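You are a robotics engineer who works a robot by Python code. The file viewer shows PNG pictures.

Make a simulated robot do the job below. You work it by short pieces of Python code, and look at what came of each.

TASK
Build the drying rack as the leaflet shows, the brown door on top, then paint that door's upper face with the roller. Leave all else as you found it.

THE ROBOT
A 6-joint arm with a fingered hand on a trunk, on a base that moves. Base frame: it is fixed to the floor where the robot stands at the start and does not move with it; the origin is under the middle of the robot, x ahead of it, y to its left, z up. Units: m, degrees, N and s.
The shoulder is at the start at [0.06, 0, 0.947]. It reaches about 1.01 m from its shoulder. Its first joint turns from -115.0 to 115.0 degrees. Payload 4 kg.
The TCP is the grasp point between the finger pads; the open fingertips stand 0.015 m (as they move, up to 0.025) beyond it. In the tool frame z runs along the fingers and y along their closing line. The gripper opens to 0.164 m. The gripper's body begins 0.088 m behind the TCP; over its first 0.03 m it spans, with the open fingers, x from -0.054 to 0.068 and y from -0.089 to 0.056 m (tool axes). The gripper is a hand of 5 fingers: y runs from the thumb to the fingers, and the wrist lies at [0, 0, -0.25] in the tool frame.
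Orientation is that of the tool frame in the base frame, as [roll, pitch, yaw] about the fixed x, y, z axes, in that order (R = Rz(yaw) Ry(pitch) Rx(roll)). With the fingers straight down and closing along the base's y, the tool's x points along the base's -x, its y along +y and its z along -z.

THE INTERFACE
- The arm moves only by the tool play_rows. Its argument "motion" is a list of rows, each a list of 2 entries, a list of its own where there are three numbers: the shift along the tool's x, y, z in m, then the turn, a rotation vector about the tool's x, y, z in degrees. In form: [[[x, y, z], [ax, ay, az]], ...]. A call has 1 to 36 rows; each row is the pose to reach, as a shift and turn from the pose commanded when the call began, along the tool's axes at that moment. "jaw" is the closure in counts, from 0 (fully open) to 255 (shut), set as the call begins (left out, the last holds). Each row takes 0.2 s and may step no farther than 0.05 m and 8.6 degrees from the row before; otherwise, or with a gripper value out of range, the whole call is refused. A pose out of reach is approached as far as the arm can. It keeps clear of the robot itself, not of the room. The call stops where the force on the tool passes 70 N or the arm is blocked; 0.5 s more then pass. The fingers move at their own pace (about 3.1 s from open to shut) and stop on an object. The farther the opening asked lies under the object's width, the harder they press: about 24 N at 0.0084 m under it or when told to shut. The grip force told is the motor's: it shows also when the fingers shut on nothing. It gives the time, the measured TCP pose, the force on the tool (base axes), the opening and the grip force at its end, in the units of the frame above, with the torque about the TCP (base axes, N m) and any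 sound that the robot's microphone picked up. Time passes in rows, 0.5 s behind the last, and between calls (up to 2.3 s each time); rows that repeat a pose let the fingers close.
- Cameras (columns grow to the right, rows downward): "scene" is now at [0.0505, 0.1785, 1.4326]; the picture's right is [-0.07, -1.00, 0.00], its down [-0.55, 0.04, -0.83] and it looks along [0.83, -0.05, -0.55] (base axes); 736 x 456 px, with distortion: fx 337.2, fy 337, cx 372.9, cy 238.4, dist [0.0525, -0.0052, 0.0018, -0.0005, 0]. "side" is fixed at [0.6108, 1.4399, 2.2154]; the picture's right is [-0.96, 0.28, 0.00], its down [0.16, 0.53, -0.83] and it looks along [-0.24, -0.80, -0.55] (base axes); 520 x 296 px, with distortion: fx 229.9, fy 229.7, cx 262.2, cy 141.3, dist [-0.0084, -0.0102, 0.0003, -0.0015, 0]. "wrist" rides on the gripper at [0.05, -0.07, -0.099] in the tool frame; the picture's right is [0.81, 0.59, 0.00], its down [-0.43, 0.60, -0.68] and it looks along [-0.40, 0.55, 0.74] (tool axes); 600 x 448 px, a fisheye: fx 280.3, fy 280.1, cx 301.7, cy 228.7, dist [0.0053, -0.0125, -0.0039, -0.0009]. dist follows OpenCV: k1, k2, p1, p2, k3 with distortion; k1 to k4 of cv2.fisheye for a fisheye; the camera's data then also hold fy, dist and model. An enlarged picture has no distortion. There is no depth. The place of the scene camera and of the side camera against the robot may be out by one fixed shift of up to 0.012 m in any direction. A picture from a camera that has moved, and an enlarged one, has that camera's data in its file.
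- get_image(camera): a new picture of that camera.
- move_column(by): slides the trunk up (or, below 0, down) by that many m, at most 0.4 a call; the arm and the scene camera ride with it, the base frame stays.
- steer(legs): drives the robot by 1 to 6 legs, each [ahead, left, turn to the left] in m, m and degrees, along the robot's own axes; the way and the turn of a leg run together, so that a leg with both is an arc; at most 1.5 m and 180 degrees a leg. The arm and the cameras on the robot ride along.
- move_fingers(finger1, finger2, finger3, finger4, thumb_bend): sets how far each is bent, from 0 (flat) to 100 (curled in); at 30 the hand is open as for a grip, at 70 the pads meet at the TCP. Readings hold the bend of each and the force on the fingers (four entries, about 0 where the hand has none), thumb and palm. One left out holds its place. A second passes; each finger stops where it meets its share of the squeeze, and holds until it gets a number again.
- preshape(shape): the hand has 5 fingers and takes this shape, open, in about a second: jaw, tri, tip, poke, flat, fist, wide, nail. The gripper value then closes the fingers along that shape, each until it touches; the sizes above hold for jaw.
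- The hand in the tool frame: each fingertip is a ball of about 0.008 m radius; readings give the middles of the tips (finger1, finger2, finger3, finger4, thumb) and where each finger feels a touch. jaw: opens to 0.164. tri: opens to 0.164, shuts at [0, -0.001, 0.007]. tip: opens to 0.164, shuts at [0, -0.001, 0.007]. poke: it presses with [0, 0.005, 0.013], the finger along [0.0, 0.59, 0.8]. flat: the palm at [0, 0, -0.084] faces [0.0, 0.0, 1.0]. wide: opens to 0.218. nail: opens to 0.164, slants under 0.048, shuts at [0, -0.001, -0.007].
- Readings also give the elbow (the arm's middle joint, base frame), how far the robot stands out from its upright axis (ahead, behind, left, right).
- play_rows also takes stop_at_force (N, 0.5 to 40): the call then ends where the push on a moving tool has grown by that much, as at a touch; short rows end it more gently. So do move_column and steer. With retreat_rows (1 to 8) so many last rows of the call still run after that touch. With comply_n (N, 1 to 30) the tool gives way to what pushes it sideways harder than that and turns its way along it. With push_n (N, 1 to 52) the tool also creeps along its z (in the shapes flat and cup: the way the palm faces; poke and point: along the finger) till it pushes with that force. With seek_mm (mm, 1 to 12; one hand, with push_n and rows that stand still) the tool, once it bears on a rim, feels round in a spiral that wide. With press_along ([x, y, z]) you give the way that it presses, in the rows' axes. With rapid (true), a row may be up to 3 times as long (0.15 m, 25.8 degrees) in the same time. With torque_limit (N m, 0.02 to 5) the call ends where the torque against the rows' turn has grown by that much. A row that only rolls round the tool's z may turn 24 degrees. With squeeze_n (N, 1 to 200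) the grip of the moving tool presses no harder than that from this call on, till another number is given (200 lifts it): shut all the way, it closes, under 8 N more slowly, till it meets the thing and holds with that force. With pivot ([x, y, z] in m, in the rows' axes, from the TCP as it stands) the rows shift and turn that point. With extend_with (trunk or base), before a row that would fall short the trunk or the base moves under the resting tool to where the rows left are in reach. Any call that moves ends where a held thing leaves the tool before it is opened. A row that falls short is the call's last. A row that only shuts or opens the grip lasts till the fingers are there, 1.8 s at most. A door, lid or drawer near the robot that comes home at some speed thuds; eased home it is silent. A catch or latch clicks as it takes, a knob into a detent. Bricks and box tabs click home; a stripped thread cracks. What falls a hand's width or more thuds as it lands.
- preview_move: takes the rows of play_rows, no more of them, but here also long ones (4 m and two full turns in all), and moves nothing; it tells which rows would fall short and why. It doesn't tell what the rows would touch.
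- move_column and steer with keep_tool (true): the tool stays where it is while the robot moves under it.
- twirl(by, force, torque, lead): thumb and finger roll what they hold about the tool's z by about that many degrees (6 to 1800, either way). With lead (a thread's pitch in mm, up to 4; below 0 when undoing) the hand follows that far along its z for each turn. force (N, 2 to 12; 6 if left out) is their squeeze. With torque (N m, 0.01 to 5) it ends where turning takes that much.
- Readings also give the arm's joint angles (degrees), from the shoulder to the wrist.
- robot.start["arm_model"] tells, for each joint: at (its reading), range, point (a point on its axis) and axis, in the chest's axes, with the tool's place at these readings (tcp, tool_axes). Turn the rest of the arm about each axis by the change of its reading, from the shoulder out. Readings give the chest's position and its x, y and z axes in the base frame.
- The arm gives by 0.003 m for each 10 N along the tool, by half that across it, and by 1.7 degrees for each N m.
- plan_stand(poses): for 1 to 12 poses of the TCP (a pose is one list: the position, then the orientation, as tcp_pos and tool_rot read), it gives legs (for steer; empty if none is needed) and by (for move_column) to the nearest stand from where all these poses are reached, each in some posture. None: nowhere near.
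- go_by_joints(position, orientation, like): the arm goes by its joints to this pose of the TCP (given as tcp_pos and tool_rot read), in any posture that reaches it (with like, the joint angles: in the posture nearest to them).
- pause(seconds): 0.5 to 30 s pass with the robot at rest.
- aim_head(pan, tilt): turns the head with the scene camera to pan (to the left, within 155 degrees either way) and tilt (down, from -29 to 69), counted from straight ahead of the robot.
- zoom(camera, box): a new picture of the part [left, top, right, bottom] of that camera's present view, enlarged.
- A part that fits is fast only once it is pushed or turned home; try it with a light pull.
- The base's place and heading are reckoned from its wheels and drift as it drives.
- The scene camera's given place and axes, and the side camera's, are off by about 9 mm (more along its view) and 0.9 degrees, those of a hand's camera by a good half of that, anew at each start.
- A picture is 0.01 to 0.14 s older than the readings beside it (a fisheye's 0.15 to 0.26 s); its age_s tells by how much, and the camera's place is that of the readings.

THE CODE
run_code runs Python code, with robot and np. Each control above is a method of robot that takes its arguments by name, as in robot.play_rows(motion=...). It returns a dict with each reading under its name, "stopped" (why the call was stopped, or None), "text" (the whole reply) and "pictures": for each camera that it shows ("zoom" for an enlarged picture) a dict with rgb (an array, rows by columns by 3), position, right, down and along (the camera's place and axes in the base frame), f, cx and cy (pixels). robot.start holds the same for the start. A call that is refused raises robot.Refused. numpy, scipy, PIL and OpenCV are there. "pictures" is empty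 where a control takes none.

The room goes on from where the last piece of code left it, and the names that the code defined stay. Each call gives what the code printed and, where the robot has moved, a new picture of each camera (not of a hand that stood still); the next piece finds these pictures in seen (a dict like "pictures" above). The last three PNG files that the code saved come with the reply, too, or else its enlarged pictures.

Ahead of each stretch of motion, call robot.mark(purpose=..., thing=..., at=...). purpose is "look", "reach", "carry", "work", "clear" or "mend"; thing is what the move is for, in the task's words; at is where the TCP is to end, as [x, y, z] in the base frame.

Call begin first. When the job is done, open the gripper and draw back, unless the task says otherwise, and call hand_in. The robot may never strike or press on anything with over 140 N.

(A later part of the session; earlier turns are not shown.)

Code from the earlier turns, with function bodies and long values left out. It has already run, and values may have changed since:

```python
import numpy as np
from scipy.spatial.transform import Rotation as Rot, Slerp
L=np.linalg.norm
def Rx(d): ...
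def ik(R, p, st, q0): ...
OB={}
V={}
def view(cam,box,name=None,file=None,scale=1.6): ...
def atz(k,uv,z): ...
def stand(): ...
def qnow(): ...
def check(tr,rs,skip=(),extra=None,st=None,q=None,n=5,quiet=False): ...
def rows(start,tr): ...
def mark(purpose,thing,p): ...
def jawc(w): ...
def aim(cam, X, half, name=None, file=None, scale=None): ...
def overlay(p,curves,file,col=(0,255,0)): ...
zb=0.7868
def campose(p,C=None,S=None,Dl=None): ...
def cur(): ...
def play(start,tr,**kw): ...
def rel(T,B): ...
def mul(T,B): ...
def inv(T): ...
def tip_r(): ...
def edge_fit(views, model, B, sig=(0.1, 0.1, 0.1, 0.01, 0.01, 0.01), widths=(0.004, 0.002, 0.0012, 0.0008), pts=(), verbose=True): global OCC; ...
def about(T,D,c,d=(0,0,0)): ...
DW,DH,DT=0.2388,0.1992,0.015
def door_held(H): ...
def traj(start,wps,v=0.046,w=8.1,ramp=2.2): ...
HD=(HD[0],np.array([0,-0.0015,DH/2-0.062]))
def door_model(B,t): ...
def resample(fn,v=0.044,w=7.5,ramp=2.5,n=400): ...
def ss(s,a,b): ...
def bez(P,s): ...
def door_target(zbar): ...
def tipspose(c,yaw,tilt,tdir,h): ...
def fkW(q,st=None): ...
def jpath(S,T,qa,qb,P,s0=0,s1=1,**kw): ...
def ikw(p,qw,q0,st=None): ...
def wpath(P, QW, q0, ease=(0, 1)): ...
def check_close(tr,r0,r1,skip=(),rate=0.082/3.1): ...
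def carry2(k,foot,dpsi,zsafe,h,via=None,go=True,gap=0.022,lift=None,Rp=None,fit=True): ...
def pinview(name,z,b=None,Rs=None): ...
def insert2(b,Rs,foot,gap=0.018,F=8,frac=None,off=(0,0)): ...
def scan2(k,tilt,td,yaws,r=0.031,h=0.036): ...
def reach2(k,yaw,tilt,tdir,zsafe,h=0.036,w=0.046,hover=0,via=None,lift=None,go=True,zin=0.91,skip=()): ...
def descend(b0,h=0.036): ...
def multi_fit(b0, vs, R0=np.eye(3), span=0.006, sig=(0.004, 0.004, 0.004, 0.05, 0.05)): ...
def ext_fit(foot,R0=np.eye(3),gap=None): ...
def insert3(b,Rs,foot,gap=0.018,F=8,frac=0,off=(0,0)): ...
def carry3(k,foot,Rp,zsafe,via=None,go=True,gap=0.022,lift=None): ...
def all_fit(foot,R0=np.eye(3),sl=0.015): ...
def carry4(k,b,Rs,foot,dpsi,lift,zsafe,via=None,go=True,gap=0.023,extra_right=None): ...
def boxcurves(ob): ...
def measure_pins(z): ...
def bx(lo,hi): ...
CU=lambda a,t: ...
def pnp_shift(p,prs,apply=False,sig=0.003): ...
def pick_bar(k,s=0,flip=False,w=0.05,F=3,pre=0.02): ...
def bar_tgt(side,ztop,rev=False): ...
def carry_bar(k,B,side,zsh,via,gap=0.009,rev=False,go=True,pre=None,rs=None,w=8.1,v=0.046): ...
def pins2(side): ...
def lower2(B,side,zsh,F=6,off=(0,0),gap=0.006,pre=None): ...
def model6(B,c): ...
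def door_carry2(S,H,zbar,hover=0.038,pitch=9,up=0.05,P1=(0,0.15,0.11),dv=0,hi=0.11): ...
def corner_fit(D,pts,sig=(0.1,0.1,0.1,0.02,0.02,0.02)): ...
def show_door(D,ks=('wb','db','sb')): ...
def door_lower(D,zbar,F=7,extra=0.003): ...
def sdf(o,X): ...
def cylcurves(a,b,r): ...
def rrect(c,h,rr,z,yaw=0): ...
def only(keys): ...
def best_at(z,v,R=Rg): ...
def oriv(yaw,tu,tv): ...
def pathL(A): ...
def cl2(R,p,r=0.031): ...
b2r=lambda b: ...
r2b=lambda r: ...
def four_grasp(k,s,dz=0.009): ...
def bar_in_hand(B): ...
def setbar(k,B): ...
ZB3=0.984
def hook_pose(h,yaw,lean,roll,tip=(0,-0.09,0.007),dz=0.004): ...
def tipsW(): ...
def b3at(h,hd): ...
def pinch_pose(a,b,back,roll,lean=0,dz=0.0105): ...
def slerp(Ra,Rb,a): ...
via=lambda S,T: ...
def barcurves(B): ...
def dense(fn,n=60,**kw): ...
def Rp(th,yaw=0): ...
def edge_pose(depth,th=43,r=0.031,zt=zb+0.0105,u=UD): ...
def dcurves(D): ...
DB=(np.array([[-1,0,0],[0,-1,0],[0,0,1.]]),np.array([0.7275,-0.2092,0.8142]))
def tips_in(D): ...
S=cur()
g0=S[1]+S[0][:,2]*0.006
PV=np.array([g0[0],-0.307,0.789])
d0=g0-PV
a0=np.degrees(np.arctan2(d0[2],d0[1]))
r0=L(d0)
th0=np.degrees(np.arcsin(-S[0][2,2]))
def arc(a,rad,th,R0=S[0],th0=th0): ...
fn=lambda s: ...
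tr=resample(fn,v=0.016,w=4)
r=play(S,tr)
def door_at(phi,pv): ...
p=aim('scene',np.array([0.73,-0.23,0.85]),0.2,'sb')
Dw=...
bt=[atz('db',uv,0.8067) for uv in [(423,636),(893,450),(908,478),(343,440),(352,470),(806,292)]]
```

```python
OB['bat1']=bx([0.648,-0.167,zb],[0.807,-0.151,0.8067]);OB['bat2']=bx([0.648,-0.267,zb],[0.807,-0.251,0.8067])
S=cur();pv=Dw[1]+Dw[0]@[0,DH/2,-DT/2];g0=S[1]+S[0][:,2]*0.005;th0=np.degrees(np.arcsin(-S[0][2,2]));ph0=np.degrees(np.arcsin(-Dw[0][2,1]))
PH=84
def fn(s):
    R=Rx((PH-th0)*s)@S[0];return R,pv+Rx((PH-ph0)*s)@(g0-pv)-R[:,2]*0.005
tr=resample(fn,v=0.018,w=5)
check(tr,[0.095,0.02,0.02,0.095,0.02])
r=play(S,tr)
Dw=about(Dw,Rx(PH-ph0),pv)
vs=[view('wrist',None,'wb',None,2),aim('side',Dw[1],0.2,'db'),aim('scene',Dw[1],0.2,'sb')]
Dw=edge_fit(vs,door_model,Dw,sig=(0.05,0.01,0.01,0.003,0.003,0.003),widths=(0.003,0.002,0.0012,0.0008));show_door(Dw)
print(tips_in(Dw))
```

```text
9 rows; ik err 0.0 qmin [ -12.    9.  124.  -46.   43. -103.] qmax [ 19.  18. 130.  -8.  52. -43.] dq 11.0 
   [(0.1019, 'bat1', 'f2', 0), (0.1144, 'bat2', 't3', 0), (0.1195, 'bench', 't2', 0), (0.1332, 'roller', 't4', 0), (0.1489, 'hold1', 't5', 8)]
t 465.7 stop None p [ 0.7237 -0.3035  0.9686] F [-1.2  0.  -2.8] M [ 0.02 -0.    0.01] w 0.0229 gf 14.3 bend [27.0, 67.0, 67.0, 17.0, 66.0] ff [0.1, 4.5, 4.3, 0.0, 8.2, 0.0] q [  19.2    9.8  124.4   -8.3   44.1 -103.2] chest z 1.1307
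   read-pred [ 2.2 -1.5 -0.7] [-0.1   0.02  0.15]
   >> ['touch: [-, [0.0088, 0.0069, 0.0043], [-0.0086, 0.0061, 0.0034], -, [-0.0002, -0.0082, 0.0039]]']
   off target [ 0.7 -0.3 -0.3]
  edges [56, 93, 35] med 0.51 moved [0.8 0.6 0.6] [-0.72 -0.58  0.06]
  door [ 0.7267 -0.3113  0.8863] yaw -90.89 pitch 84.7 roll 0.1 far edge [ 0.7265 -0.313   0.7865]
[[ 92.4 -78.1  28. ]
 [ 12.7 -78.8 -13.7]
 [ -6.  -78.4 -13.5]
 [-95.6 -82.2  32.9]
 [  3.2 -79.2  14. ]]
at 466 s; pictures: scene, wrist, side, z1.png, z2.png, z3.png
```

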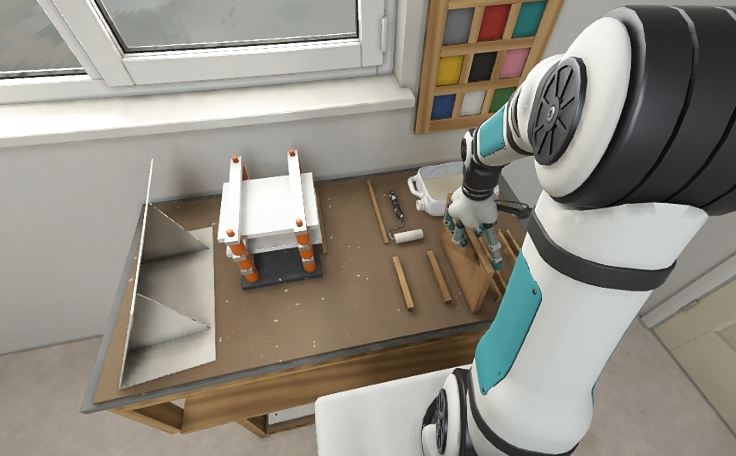

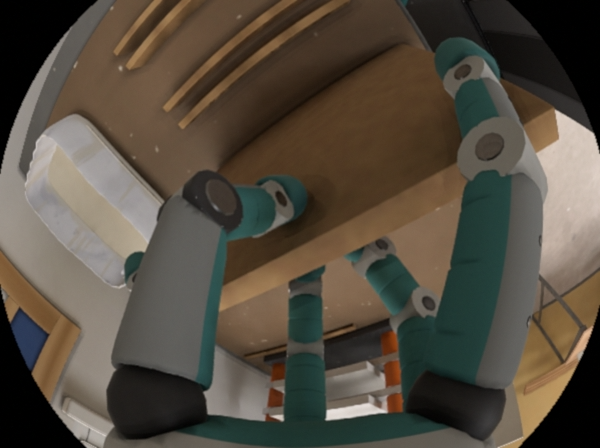

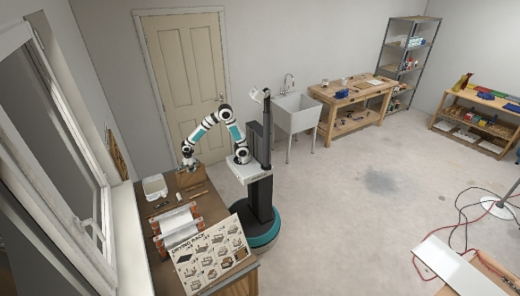

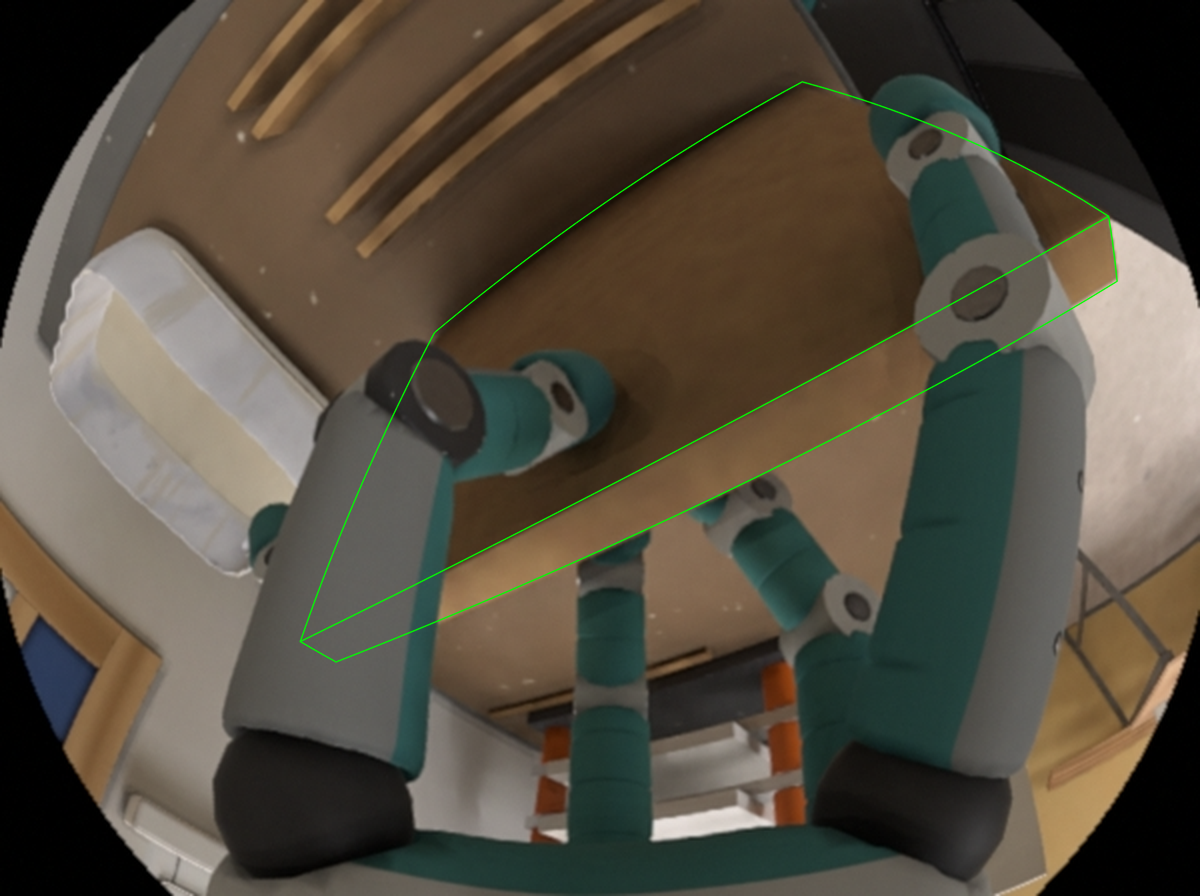

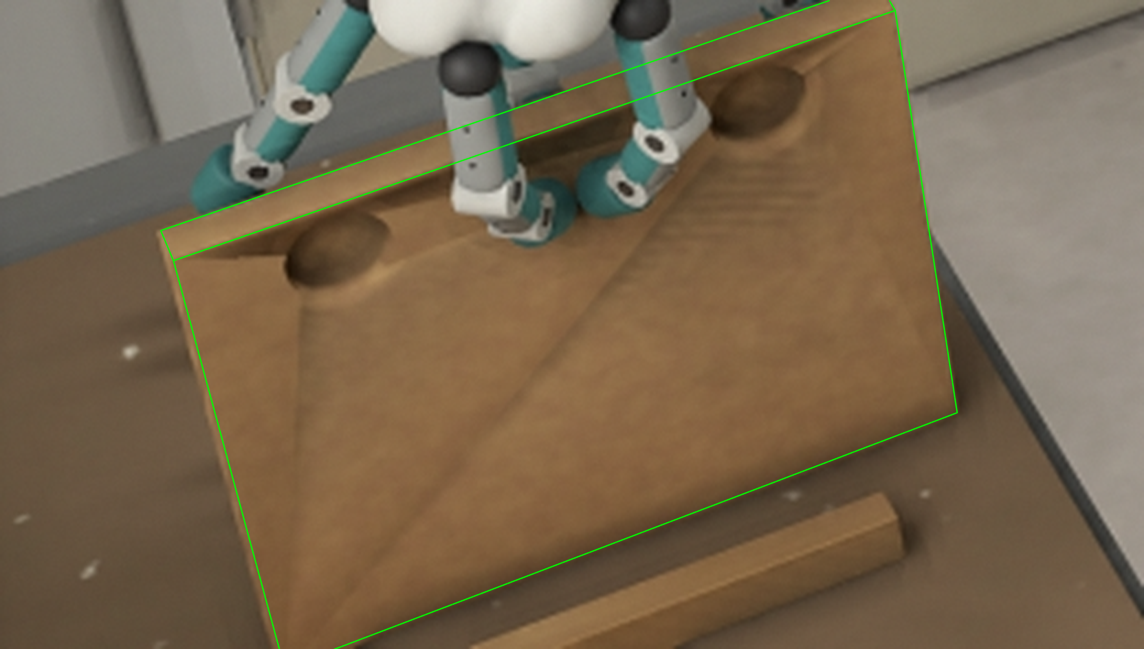

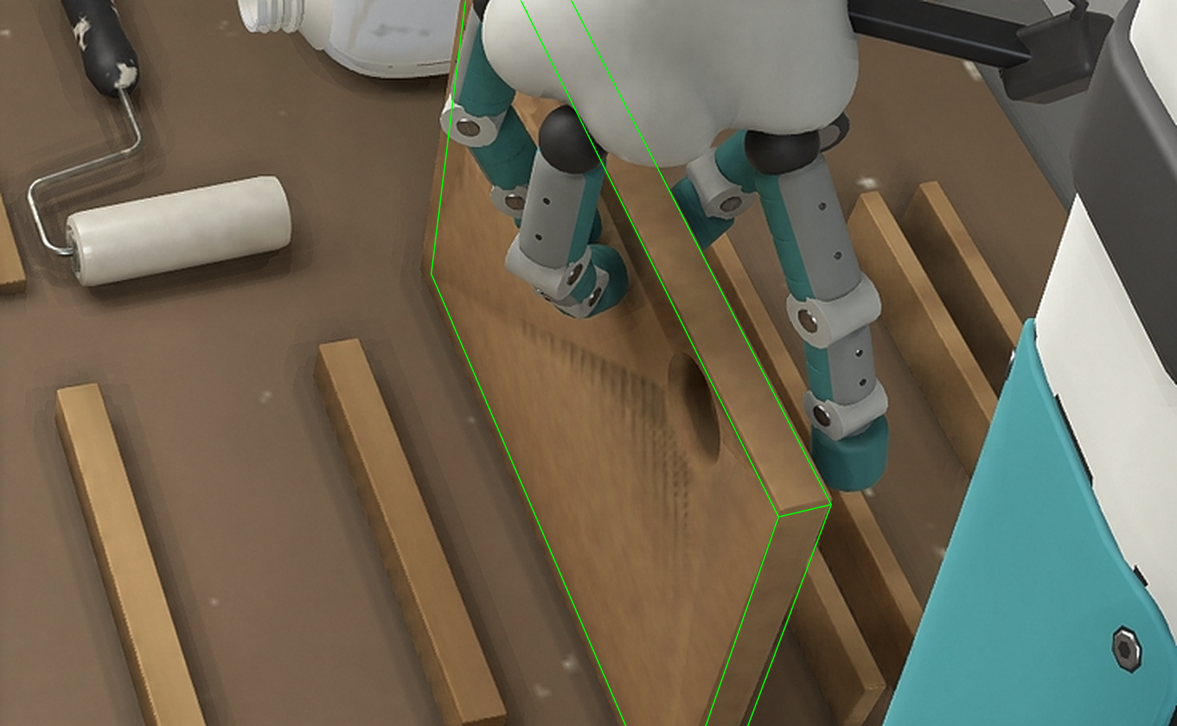

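```python
S=cur()
Ht=(HD[0],np.array([0,-0.0015,DH/2-0.066]));T=mul(Dw,inv(Ht));print((T[1]-S[1])*1000,np.degrees(Rot.from_matrix(T[0]@S[0].T).as_rotvec()))
mark('reach','brown door',T[1])
r=play(S,[S],jaw=jawc(0.031),squeeze_n=200)
print(r['fingertips'])
```

```text
[  3.0587  -3.1931 -48.9717] [0.7498 0.0515 0.6509]
t 467.2 stop None p [ 0.724  -0.3037  0.9687] F [-0.8 -0.1  0.2] M [ 0.01 -0.03  0.  ] w 0.0301 gf 0.0 bend [9.0, 63.0, 63.0, 11.0, 63.0] ff [0.0, 0.1, 0.1, 0.0, 0.0, 0.1] q [  19.2    9.8  124.3   -8.2   44.2 -103.2] chest z 1.1307
   read-pred [ 1.3 -1.3  0.1] [-0.07  0.02  0.08]
   >> ['mean force: [-0.06, -0.18, -0.54]']
   off target [ 0.3 -0.2  0. ]
[[0.1089, -0.0357, -0.0075], [0.0133, 0.0183, 0.0058], [-0.0136, 0.0182, 0.0059], [-0.1075, -0.0351, -0.0049], [-0.0003, -0.0235, 0.0069]]
at 467 s; pictures: scene, wrist, side
```

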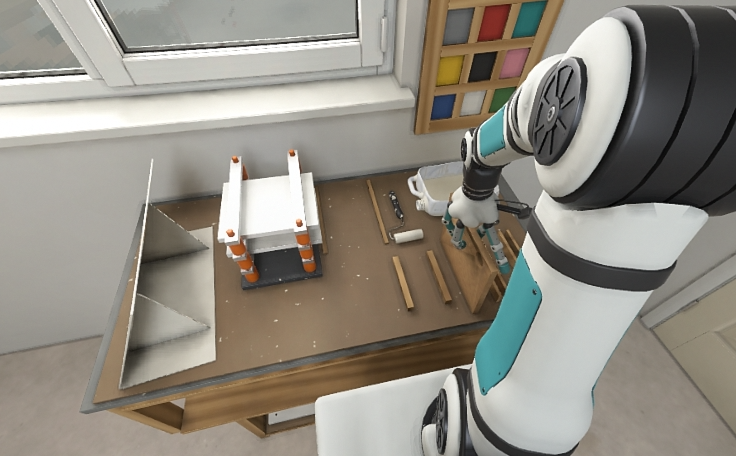

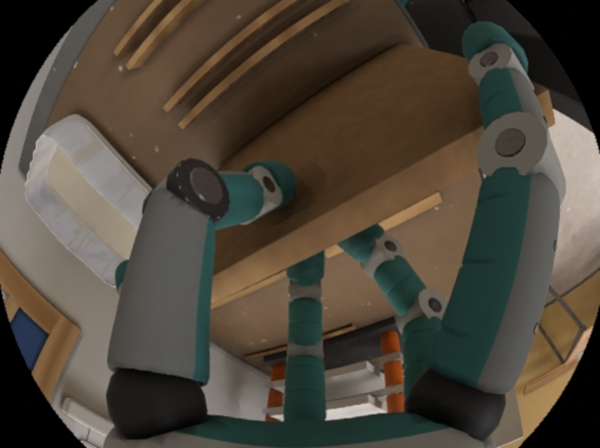

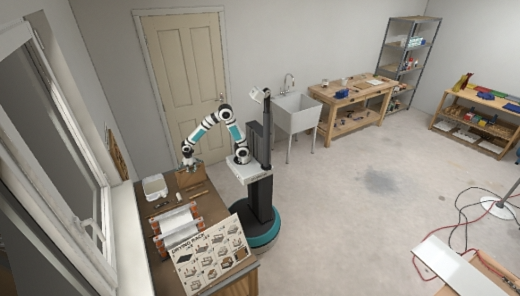

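```python
vs=[view('wrist',None,'wb',None,2),aim('side',Dw[1],0.2,'db'),aim('scene',Dw[1],0.2,'sb')]
pv=Dw[1]+Dw[0]@[0,DH/2,-DT/2]
Dw=edge_fit(vs,door_model,about(Dw,Rx(1.5),pv),sig=(0.05,0.01,0.01,0.003,0.003,0.003),widths=(0.005,0.003,0.0015,0.0008));show_door(Dw)
print(tips_in(Dw))
```

```text
edges [57, 107, 49] med 0.53 moved [-1.5 -0.8 -0.1] [-1.42 -0.47 -0.15]
  door [ 0.7282 -0.3137  0.8871] yaw -95.98 pitch 87.6 roll 0.3 far edge [ 0.7277 -0.3103  0.7873]
[[ 114.   -91.4   26.4]
 [  17.4  -74.9  -24.8]
 [  -9.5  -74.9  -24.2]
 [-102.4  -89.3   30.1]
 [   4.6  -76.5   17.2]]
at 467 s; pictures: z1.png, z2.png, z3.png
```

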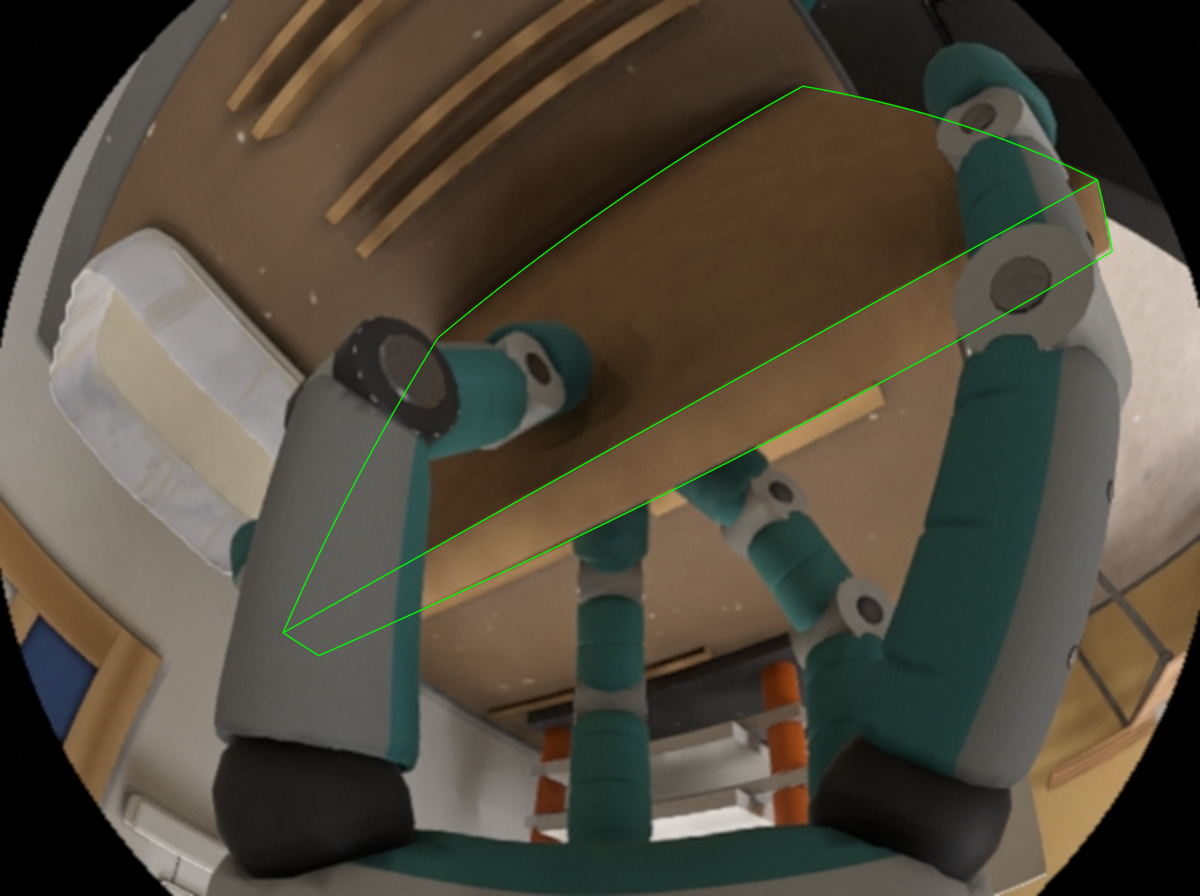

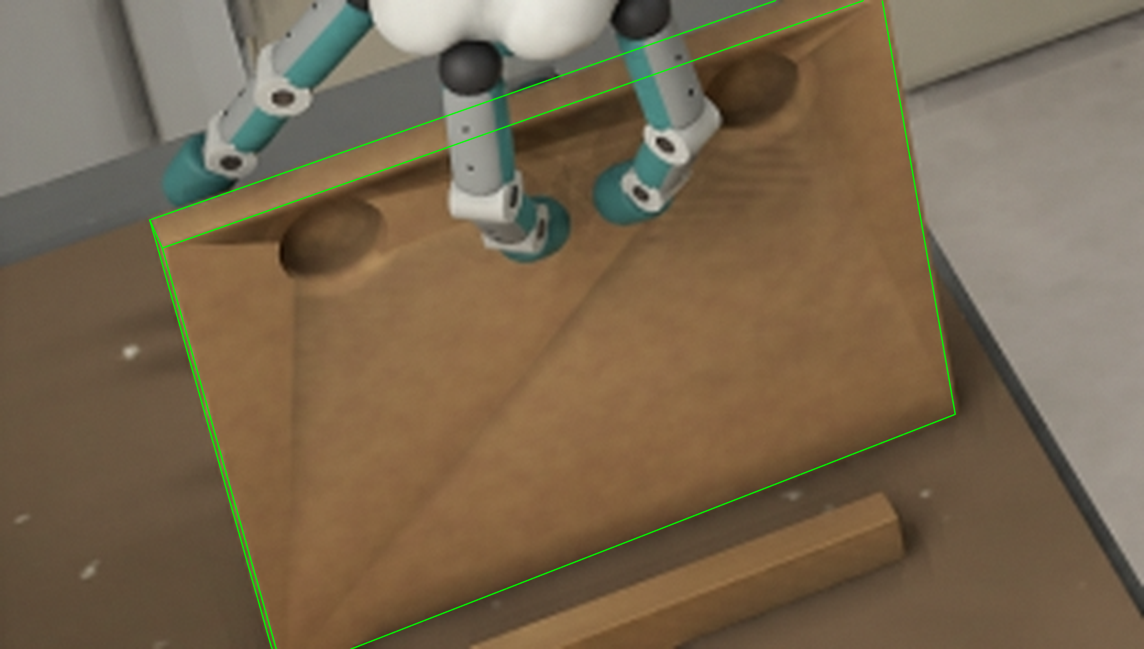

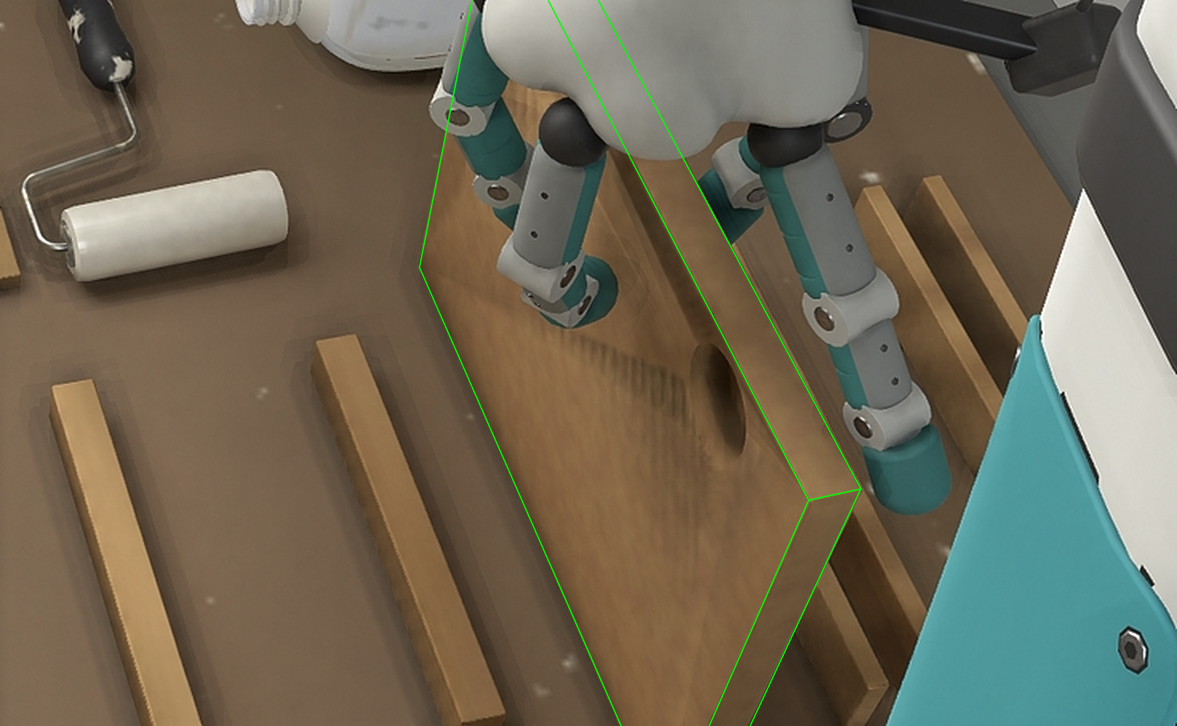

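```python
S=cur();T=mul(Dw,inv(Ht));T=(T[0],T[1]+[-0.001,-0.001,0]);print((T[1]-S[1])*1000,np.degrees(Rot.from_matrix(T[0]@S[0].T).as_rotvec()))
tr=traj(S,[(slerp(S[0],T[0],0.3),S[1]+(T[1]-S[1])*[0.5,0.6,0.2],0.005,0.006),(T[0],T[1],0,0.008)],ramp=1)
r=play(S,tr,stop_at_force=5)
if r['stopped'] is None:
    S=cur();r=play(S,[S]*4,jaw=255,squeeze_n=200);print(r['fingertips'])
vs=[view('wrist',None,'wb',None,2),aim('side',Dw[1],0.2,'db'),aim('scene',Dw[1],0.2,'sb')]
Dw=edge_fit(vs,door_model,Dw,sig=(0.05,0.01,0.01,0.003,0.003,0.003),widths=(0.005,0.003,0.0015,0.0008));show_door(Dw)
print(tips_in(Dw));H=rel(cur(),Dw);print(H)
```

```text
[  3.3157  -8.0611 -48.0512] [3.69   0.2311 1.0723]
t 469.6 stop None p [ 0.7274 -0.3123  0.9207] F [0.7 0.3 0.2] M [ 0.02 -0.01  0.03] w 0.0311 gf 0.0 bend [8.0, 63.0, 63.0, 0.0, 62.0] ff [0.2, 0.1, 0.0, 0.0, 0.0, 0.1] q [  22.4   16.6  123.5   -3.2   39.1 -110.6] chest z 1.1307
   read-pred [ 0.6 -1.   0.8] [ 0.16 -0.19 -0.24]
   off target [ 0.  -0.5  0.1]
t 471.5 stop None p [ 0.7274 -0.3125  0.9206] F [ 0.1 -0.1  0.1] M [ 0.06 -0.02  0.02] w 0.0134 gf 24.1 bend [18.0, 68.0, 68.0, 18.0, 67.0] ff [0.7, 12.1, 14.6, 0.1, 21.8, 0.1] q [  22.4   16.6  123.5   -3.2   39.  -110.6] chest z 1.1307
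   read-pred [ 0.5 -0.3  0.4] [ 0.1  -0.09 -0.15]
   >> ['mean force: [0.33, 0.18, 0.06]', 'touch: [[0.0564, -0.0103, -0.0685], [0.0057, 0.0075, 0.0051], [-0.005, 0.0072, 0.0064], -, [0.0, -0.0095, 0.0064]]']
   off target [ 0.  -0.2 -0.1]
[[0.0988, -0.0327, 0.0011], [0.0063, 0.0112, 0.005], [-0.0055, 0.0111, 0.0061], [-0.0987, -0.0318, -0.0016], [-0.0005, -0.0144, 0.0054]]
  edges [32, 103, 38] med 0.52 moved [ 0.6 -0.8 -0.2] [0.2  0.32 0.37]
  door [ 0.7277 -0.3135  0.8879] yaw -87.09 pitch 87.4 roll -0.1 far edge [ 0.7278 -0.3104  0.788 ]
[[ 98.9 -31.8  33.4]
 [  6.6 -27.8 -10.8]
 [ -5.2 -26.7 -10.7]
 [-98.6 -33.8  31.9]
 [ -0.3 -27.2  14.8]]
(array([[ 1.    , -0.004 ,  0.003 ],
       [ 0.003 , -0.0054, -1.    ],
       [ 0.004 ,  1.    , -0.0054]]), array([-0.0003,  0.0003,  0.0327]))
at 472 s; pictures: scene, wrist, side, z1.png, z2.png, z3.png
```

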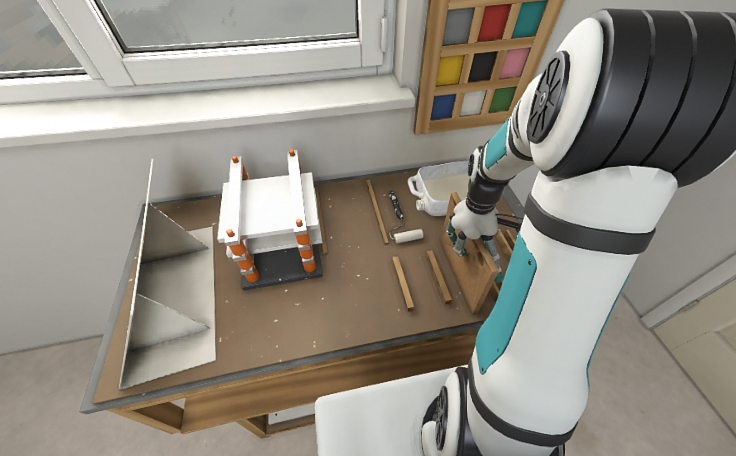

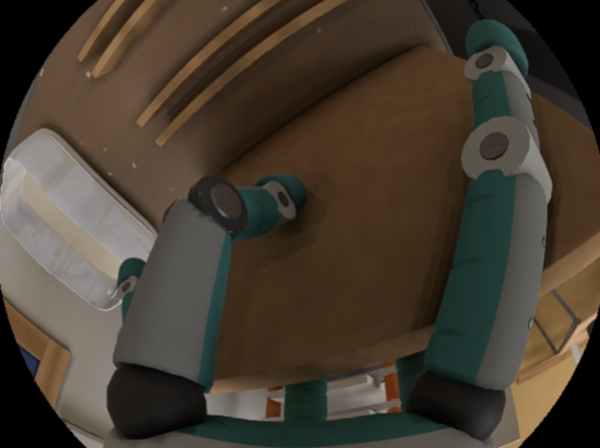

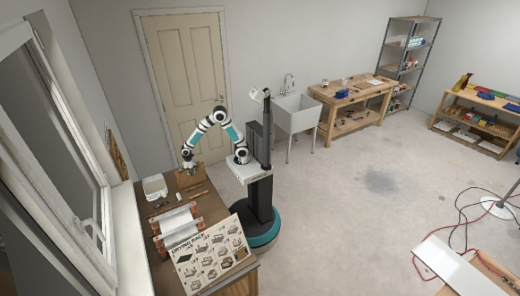

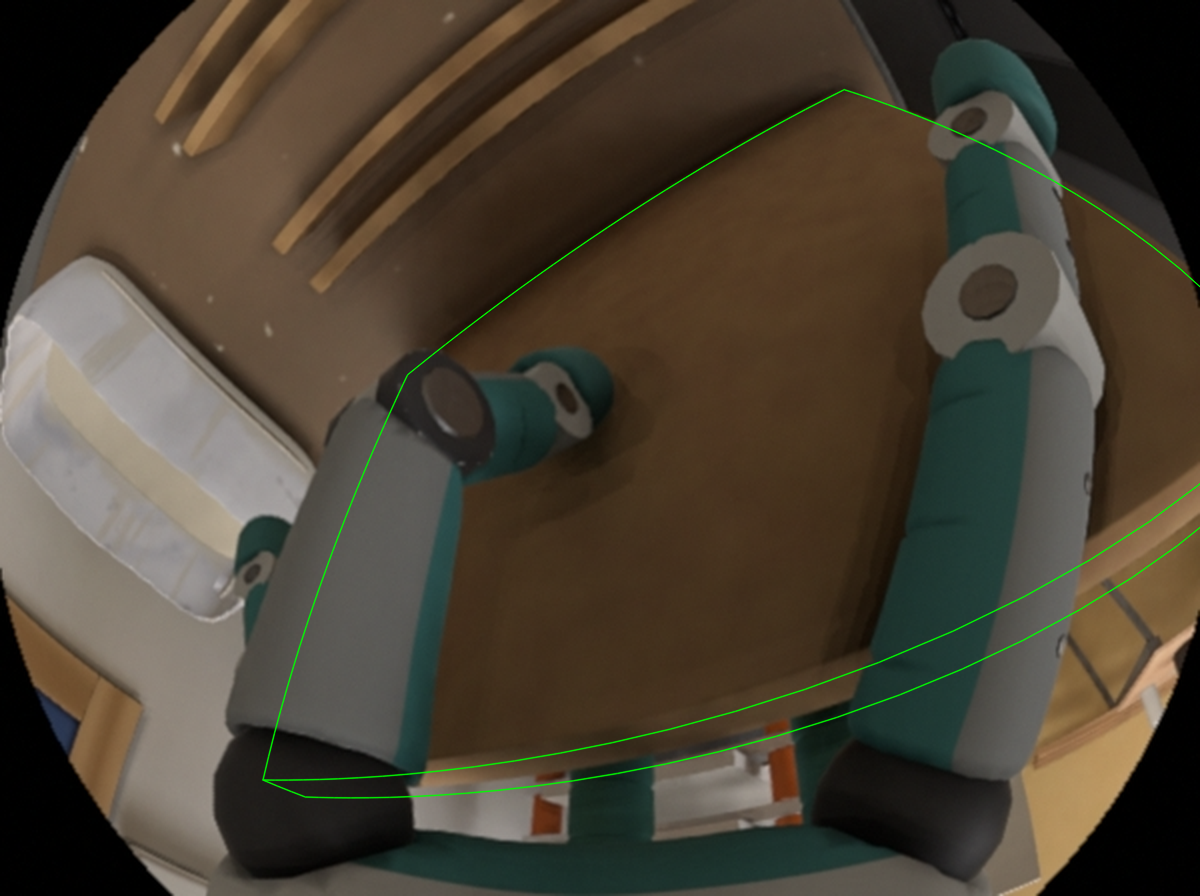

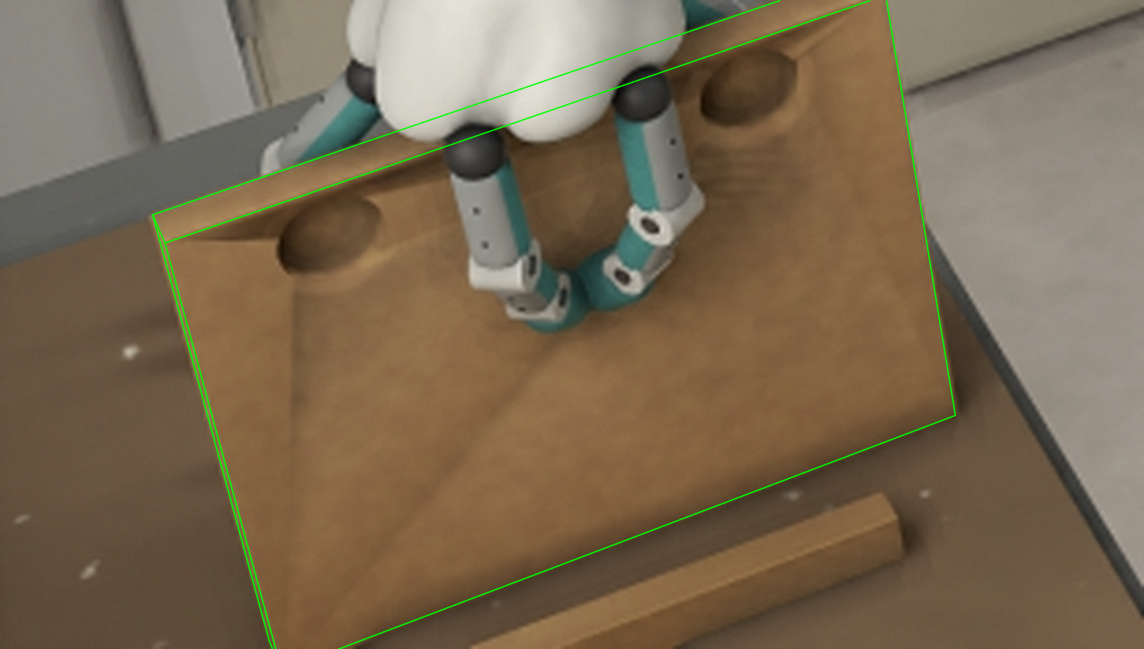

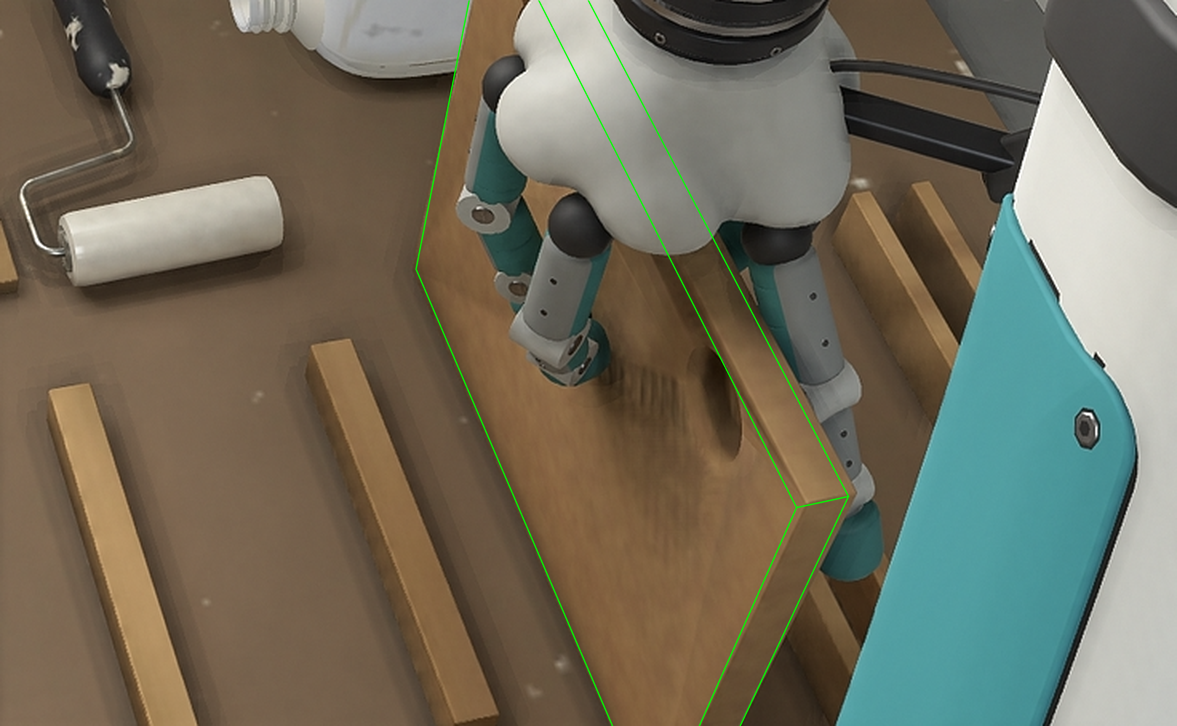

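```python
S=cur();H=(HD[0],np.array([-0.0003,-0.001,0.0332]))
for P1,hi,up in [((0,0.15,0.11),0.11,0.05),((-0.02,0.12,0.16),0.09,0.05),((0.0,0.10,0.2),0.07,0.04)]:
    tr=door_carry2(S,H,ZB3,hover=0.036,pitch=9,up=up,P1=P1,hi=hi)
    e,bb,qe=check(tr[1:],[0.097,0.015,0.015,0.097,0.015],extra=door_held(H));print(tr[-1][1],qe.round())
    q=qnow();Q=[]
    for T in tr: q,_=ik(T[0],T[1],stand(),q);Q.append(q)
    print(np.round(Q)[::2].astype(int).tolist())
```

```text
25 rows; ik err 0.0 qmin [ -42.    2.  119. -132.   43. -111.] qmax [ 22.  30. 130.  -3.  67. -22.] dq 11.0 
   [(0.0324, 'bench', 'held', 0), (0.0349, 'fl3', 'held', 24), (0.0352, 'br3', 'f2', 24), (0.0357, 'fr3', 'held', 24), (0.0361, 'bl3', 'f3', 24)]
[0.9188 0.1519 1.0472] [ -40.   30.  119. -132.   59.  -22.]
[[22, 16, 123, -3, 40, -110], [21, 9, 122, -3, 48, -110], [8, 3, 123, -18, 53, -90], [-4, 2, 124, -30, 57, -78], [-15, 3, 124, -41, 60, -69], [-24, 4, 125, -52, 63, -63], [-31, 6, 126, -62, 65, -57], [-36, 8, 127, -73, 66, -52], [-40, 10, 129, -85, 67, -46], [-42, 13, 130, -99, 66, -39], [-42, 16, 130, -114, 63, -32], [-40, 20, 126, -129, 57, -26], [-40, 29, 120, -131, 58, -23]]
25 rows; ik err 0.0 qmin [ -42.    0.  119. -132.   43. -111.] qmax [ 22.  30. 131.  -3.  66. -22.] dq 10.0 
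   [(0.0326, 'bench', 'held', 0), (0.0349, 'fl3', 'held', 24), (0.0352, 'br3', 'f2', 24), (0.0357, 'fr3', 'held', 24), (0.0361, 'bl3', 'f3', 24)]
[0.9188 0.1519 1.0472] [ -40.   30.  119. -132.   59.  -22.]
[[22, 16, 123, -3, 40, -110], [22, 9, 122, -3, 49, -110], [9, 2, 123, -17, 54, -92], [-3, 0, 124, -30, 58, -80], [-13, 0, 125, -41, 61, -71], [-22, 1, 126, -51, 64, -65], [-30, 3, 127, -62, 65, -59], [-36, 5, 129, -73, 66, -53], [-40, 8, 130, -85, 66, -46], [-42, 11, 131, -99, 66, -39], [-42, 15, 131, -114, 63, -32], [-40, 20, 126, -129, 57, -26], [-40, 29, 120, -131, 58, -23]]
25 rows; ik err 0.0 qmin [ -41.    1.  119. -132.   43. -111.] qmax [ 22.  30. 131.  -3.  66. -22.] dq 10.0 
   [(0.0321, 'bench', 'held', 0), (0.0349, 'fl3', 'held', 24), (0.0352, 'br3', 'f2', 24), (0.0357, 'fr3', 'held', 24), (0.0361, 'bl3', 'f3', 24)]
[0.9188 0.1519 1.0472] [ -40.   30.  119. -132.   59.  -22.]
[[22, 16, 123, -3, 40, -110], [21, 9, 122, -4, 48, -109], [9, 3, 122, -18, 54, -91], [-3, 1, 123, -30, 58, -80], [-13, 1, 124, -42, 61, -72], [-22, 2, 125, -52, 63, -65], [-29, 3, 127, -63, 65, -59], [-35, 5, 129, -74, 65, -53], [-39, 8, 130, -86, 66, -46], [-41, 12, 131, -100, 65, -39], [-41, 15, 130, -115, 63, -32], [-40, 21, 126, -129, 57, -26], [-40, 29, 120, -131, 58, -23]]
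at 472 s; pictures: none, as the robot has not moved
```

```python
tr=door_carry2(S,H,ZB3,hover=0.036,pitch=9,up=0.05,P1=(0,0.15,0.11),hi=0.11)
pv_=robot.preview_move(motion=rows(S,tr));print(pv_['text'][:400])
```

```text
every row is in reach
fingertips at the last pose, as now bent (base frame): [[0.879, 0.277, 1.078], [0.853, 0.365, 1.035], [0.85, 0.378, 1.035], [0.827, 0.468, 1.079], [0.856, 0.373, 1.06]]
at 472 s; pictures: scene, wrist, side
```

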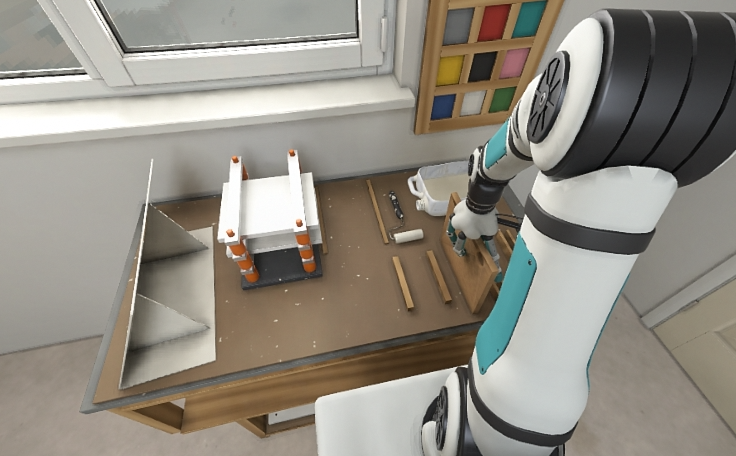

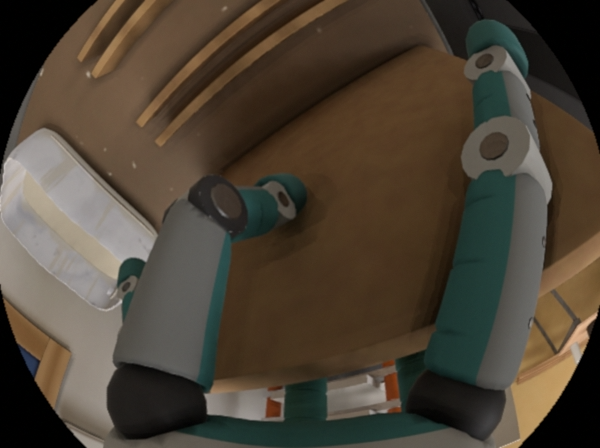

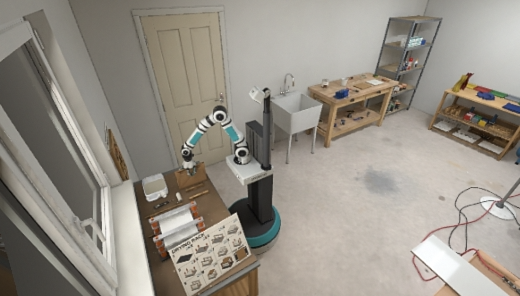

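```python
mark('carry','brown door',np.array([0.916,0.152,0.991]))
r=play(S,tr);print(r['fingertips'])
D=mul(cur(),H)
vs=[view('wrist',None,'wb',None,2),aim('side',D[1],0.27,'db'),aim('scene',D[1],0.27,'sb')]
show_door(D)
```

```text
t 478.0 stop None p [0.9185 0.1526 1.047 ] F [-0.3  0.4 -5.6] M [-0.03  0.21  0.02] w 0.0132 gf 24.3 bend [27.0, 68.0, 69.0, 27.0, 67.0] ff [1.1, 14.5, 20.0, 0.9, 23.6, 0.0] q [ -40.6   29.6  119.9 -131.4   58.6  -22.6] chest z 1.13
   >> ['touch: [[0.064, -0.0124, -0.0587], [0.0065, 0.0078, 0.0055], [-0.0057, 0.0065, 0.0058], [-0.0668, -0.0123, -0.0536], [-0.0001, -0.0081, 0.0059]]']
   off target [-0.3  0.8 -0.1]
[[0.0886, -0.0293, 0.0054], [0.0071, 0.0111, 0.0065], [-0.0051, 0.0113, 0.0058], [-0.0896, -0.0291, 0.0063], [0.0002, -0.0128, 0.0064]]
  door [0.9514 0.1531 1.0425] yaw 0.26 pitch 9.5 roll 0.0 far edge [1.0484 0.1535 1.0186]
at 478 s; pictures: scene, wrist, side, z1.png, z2.png, z3.png
```

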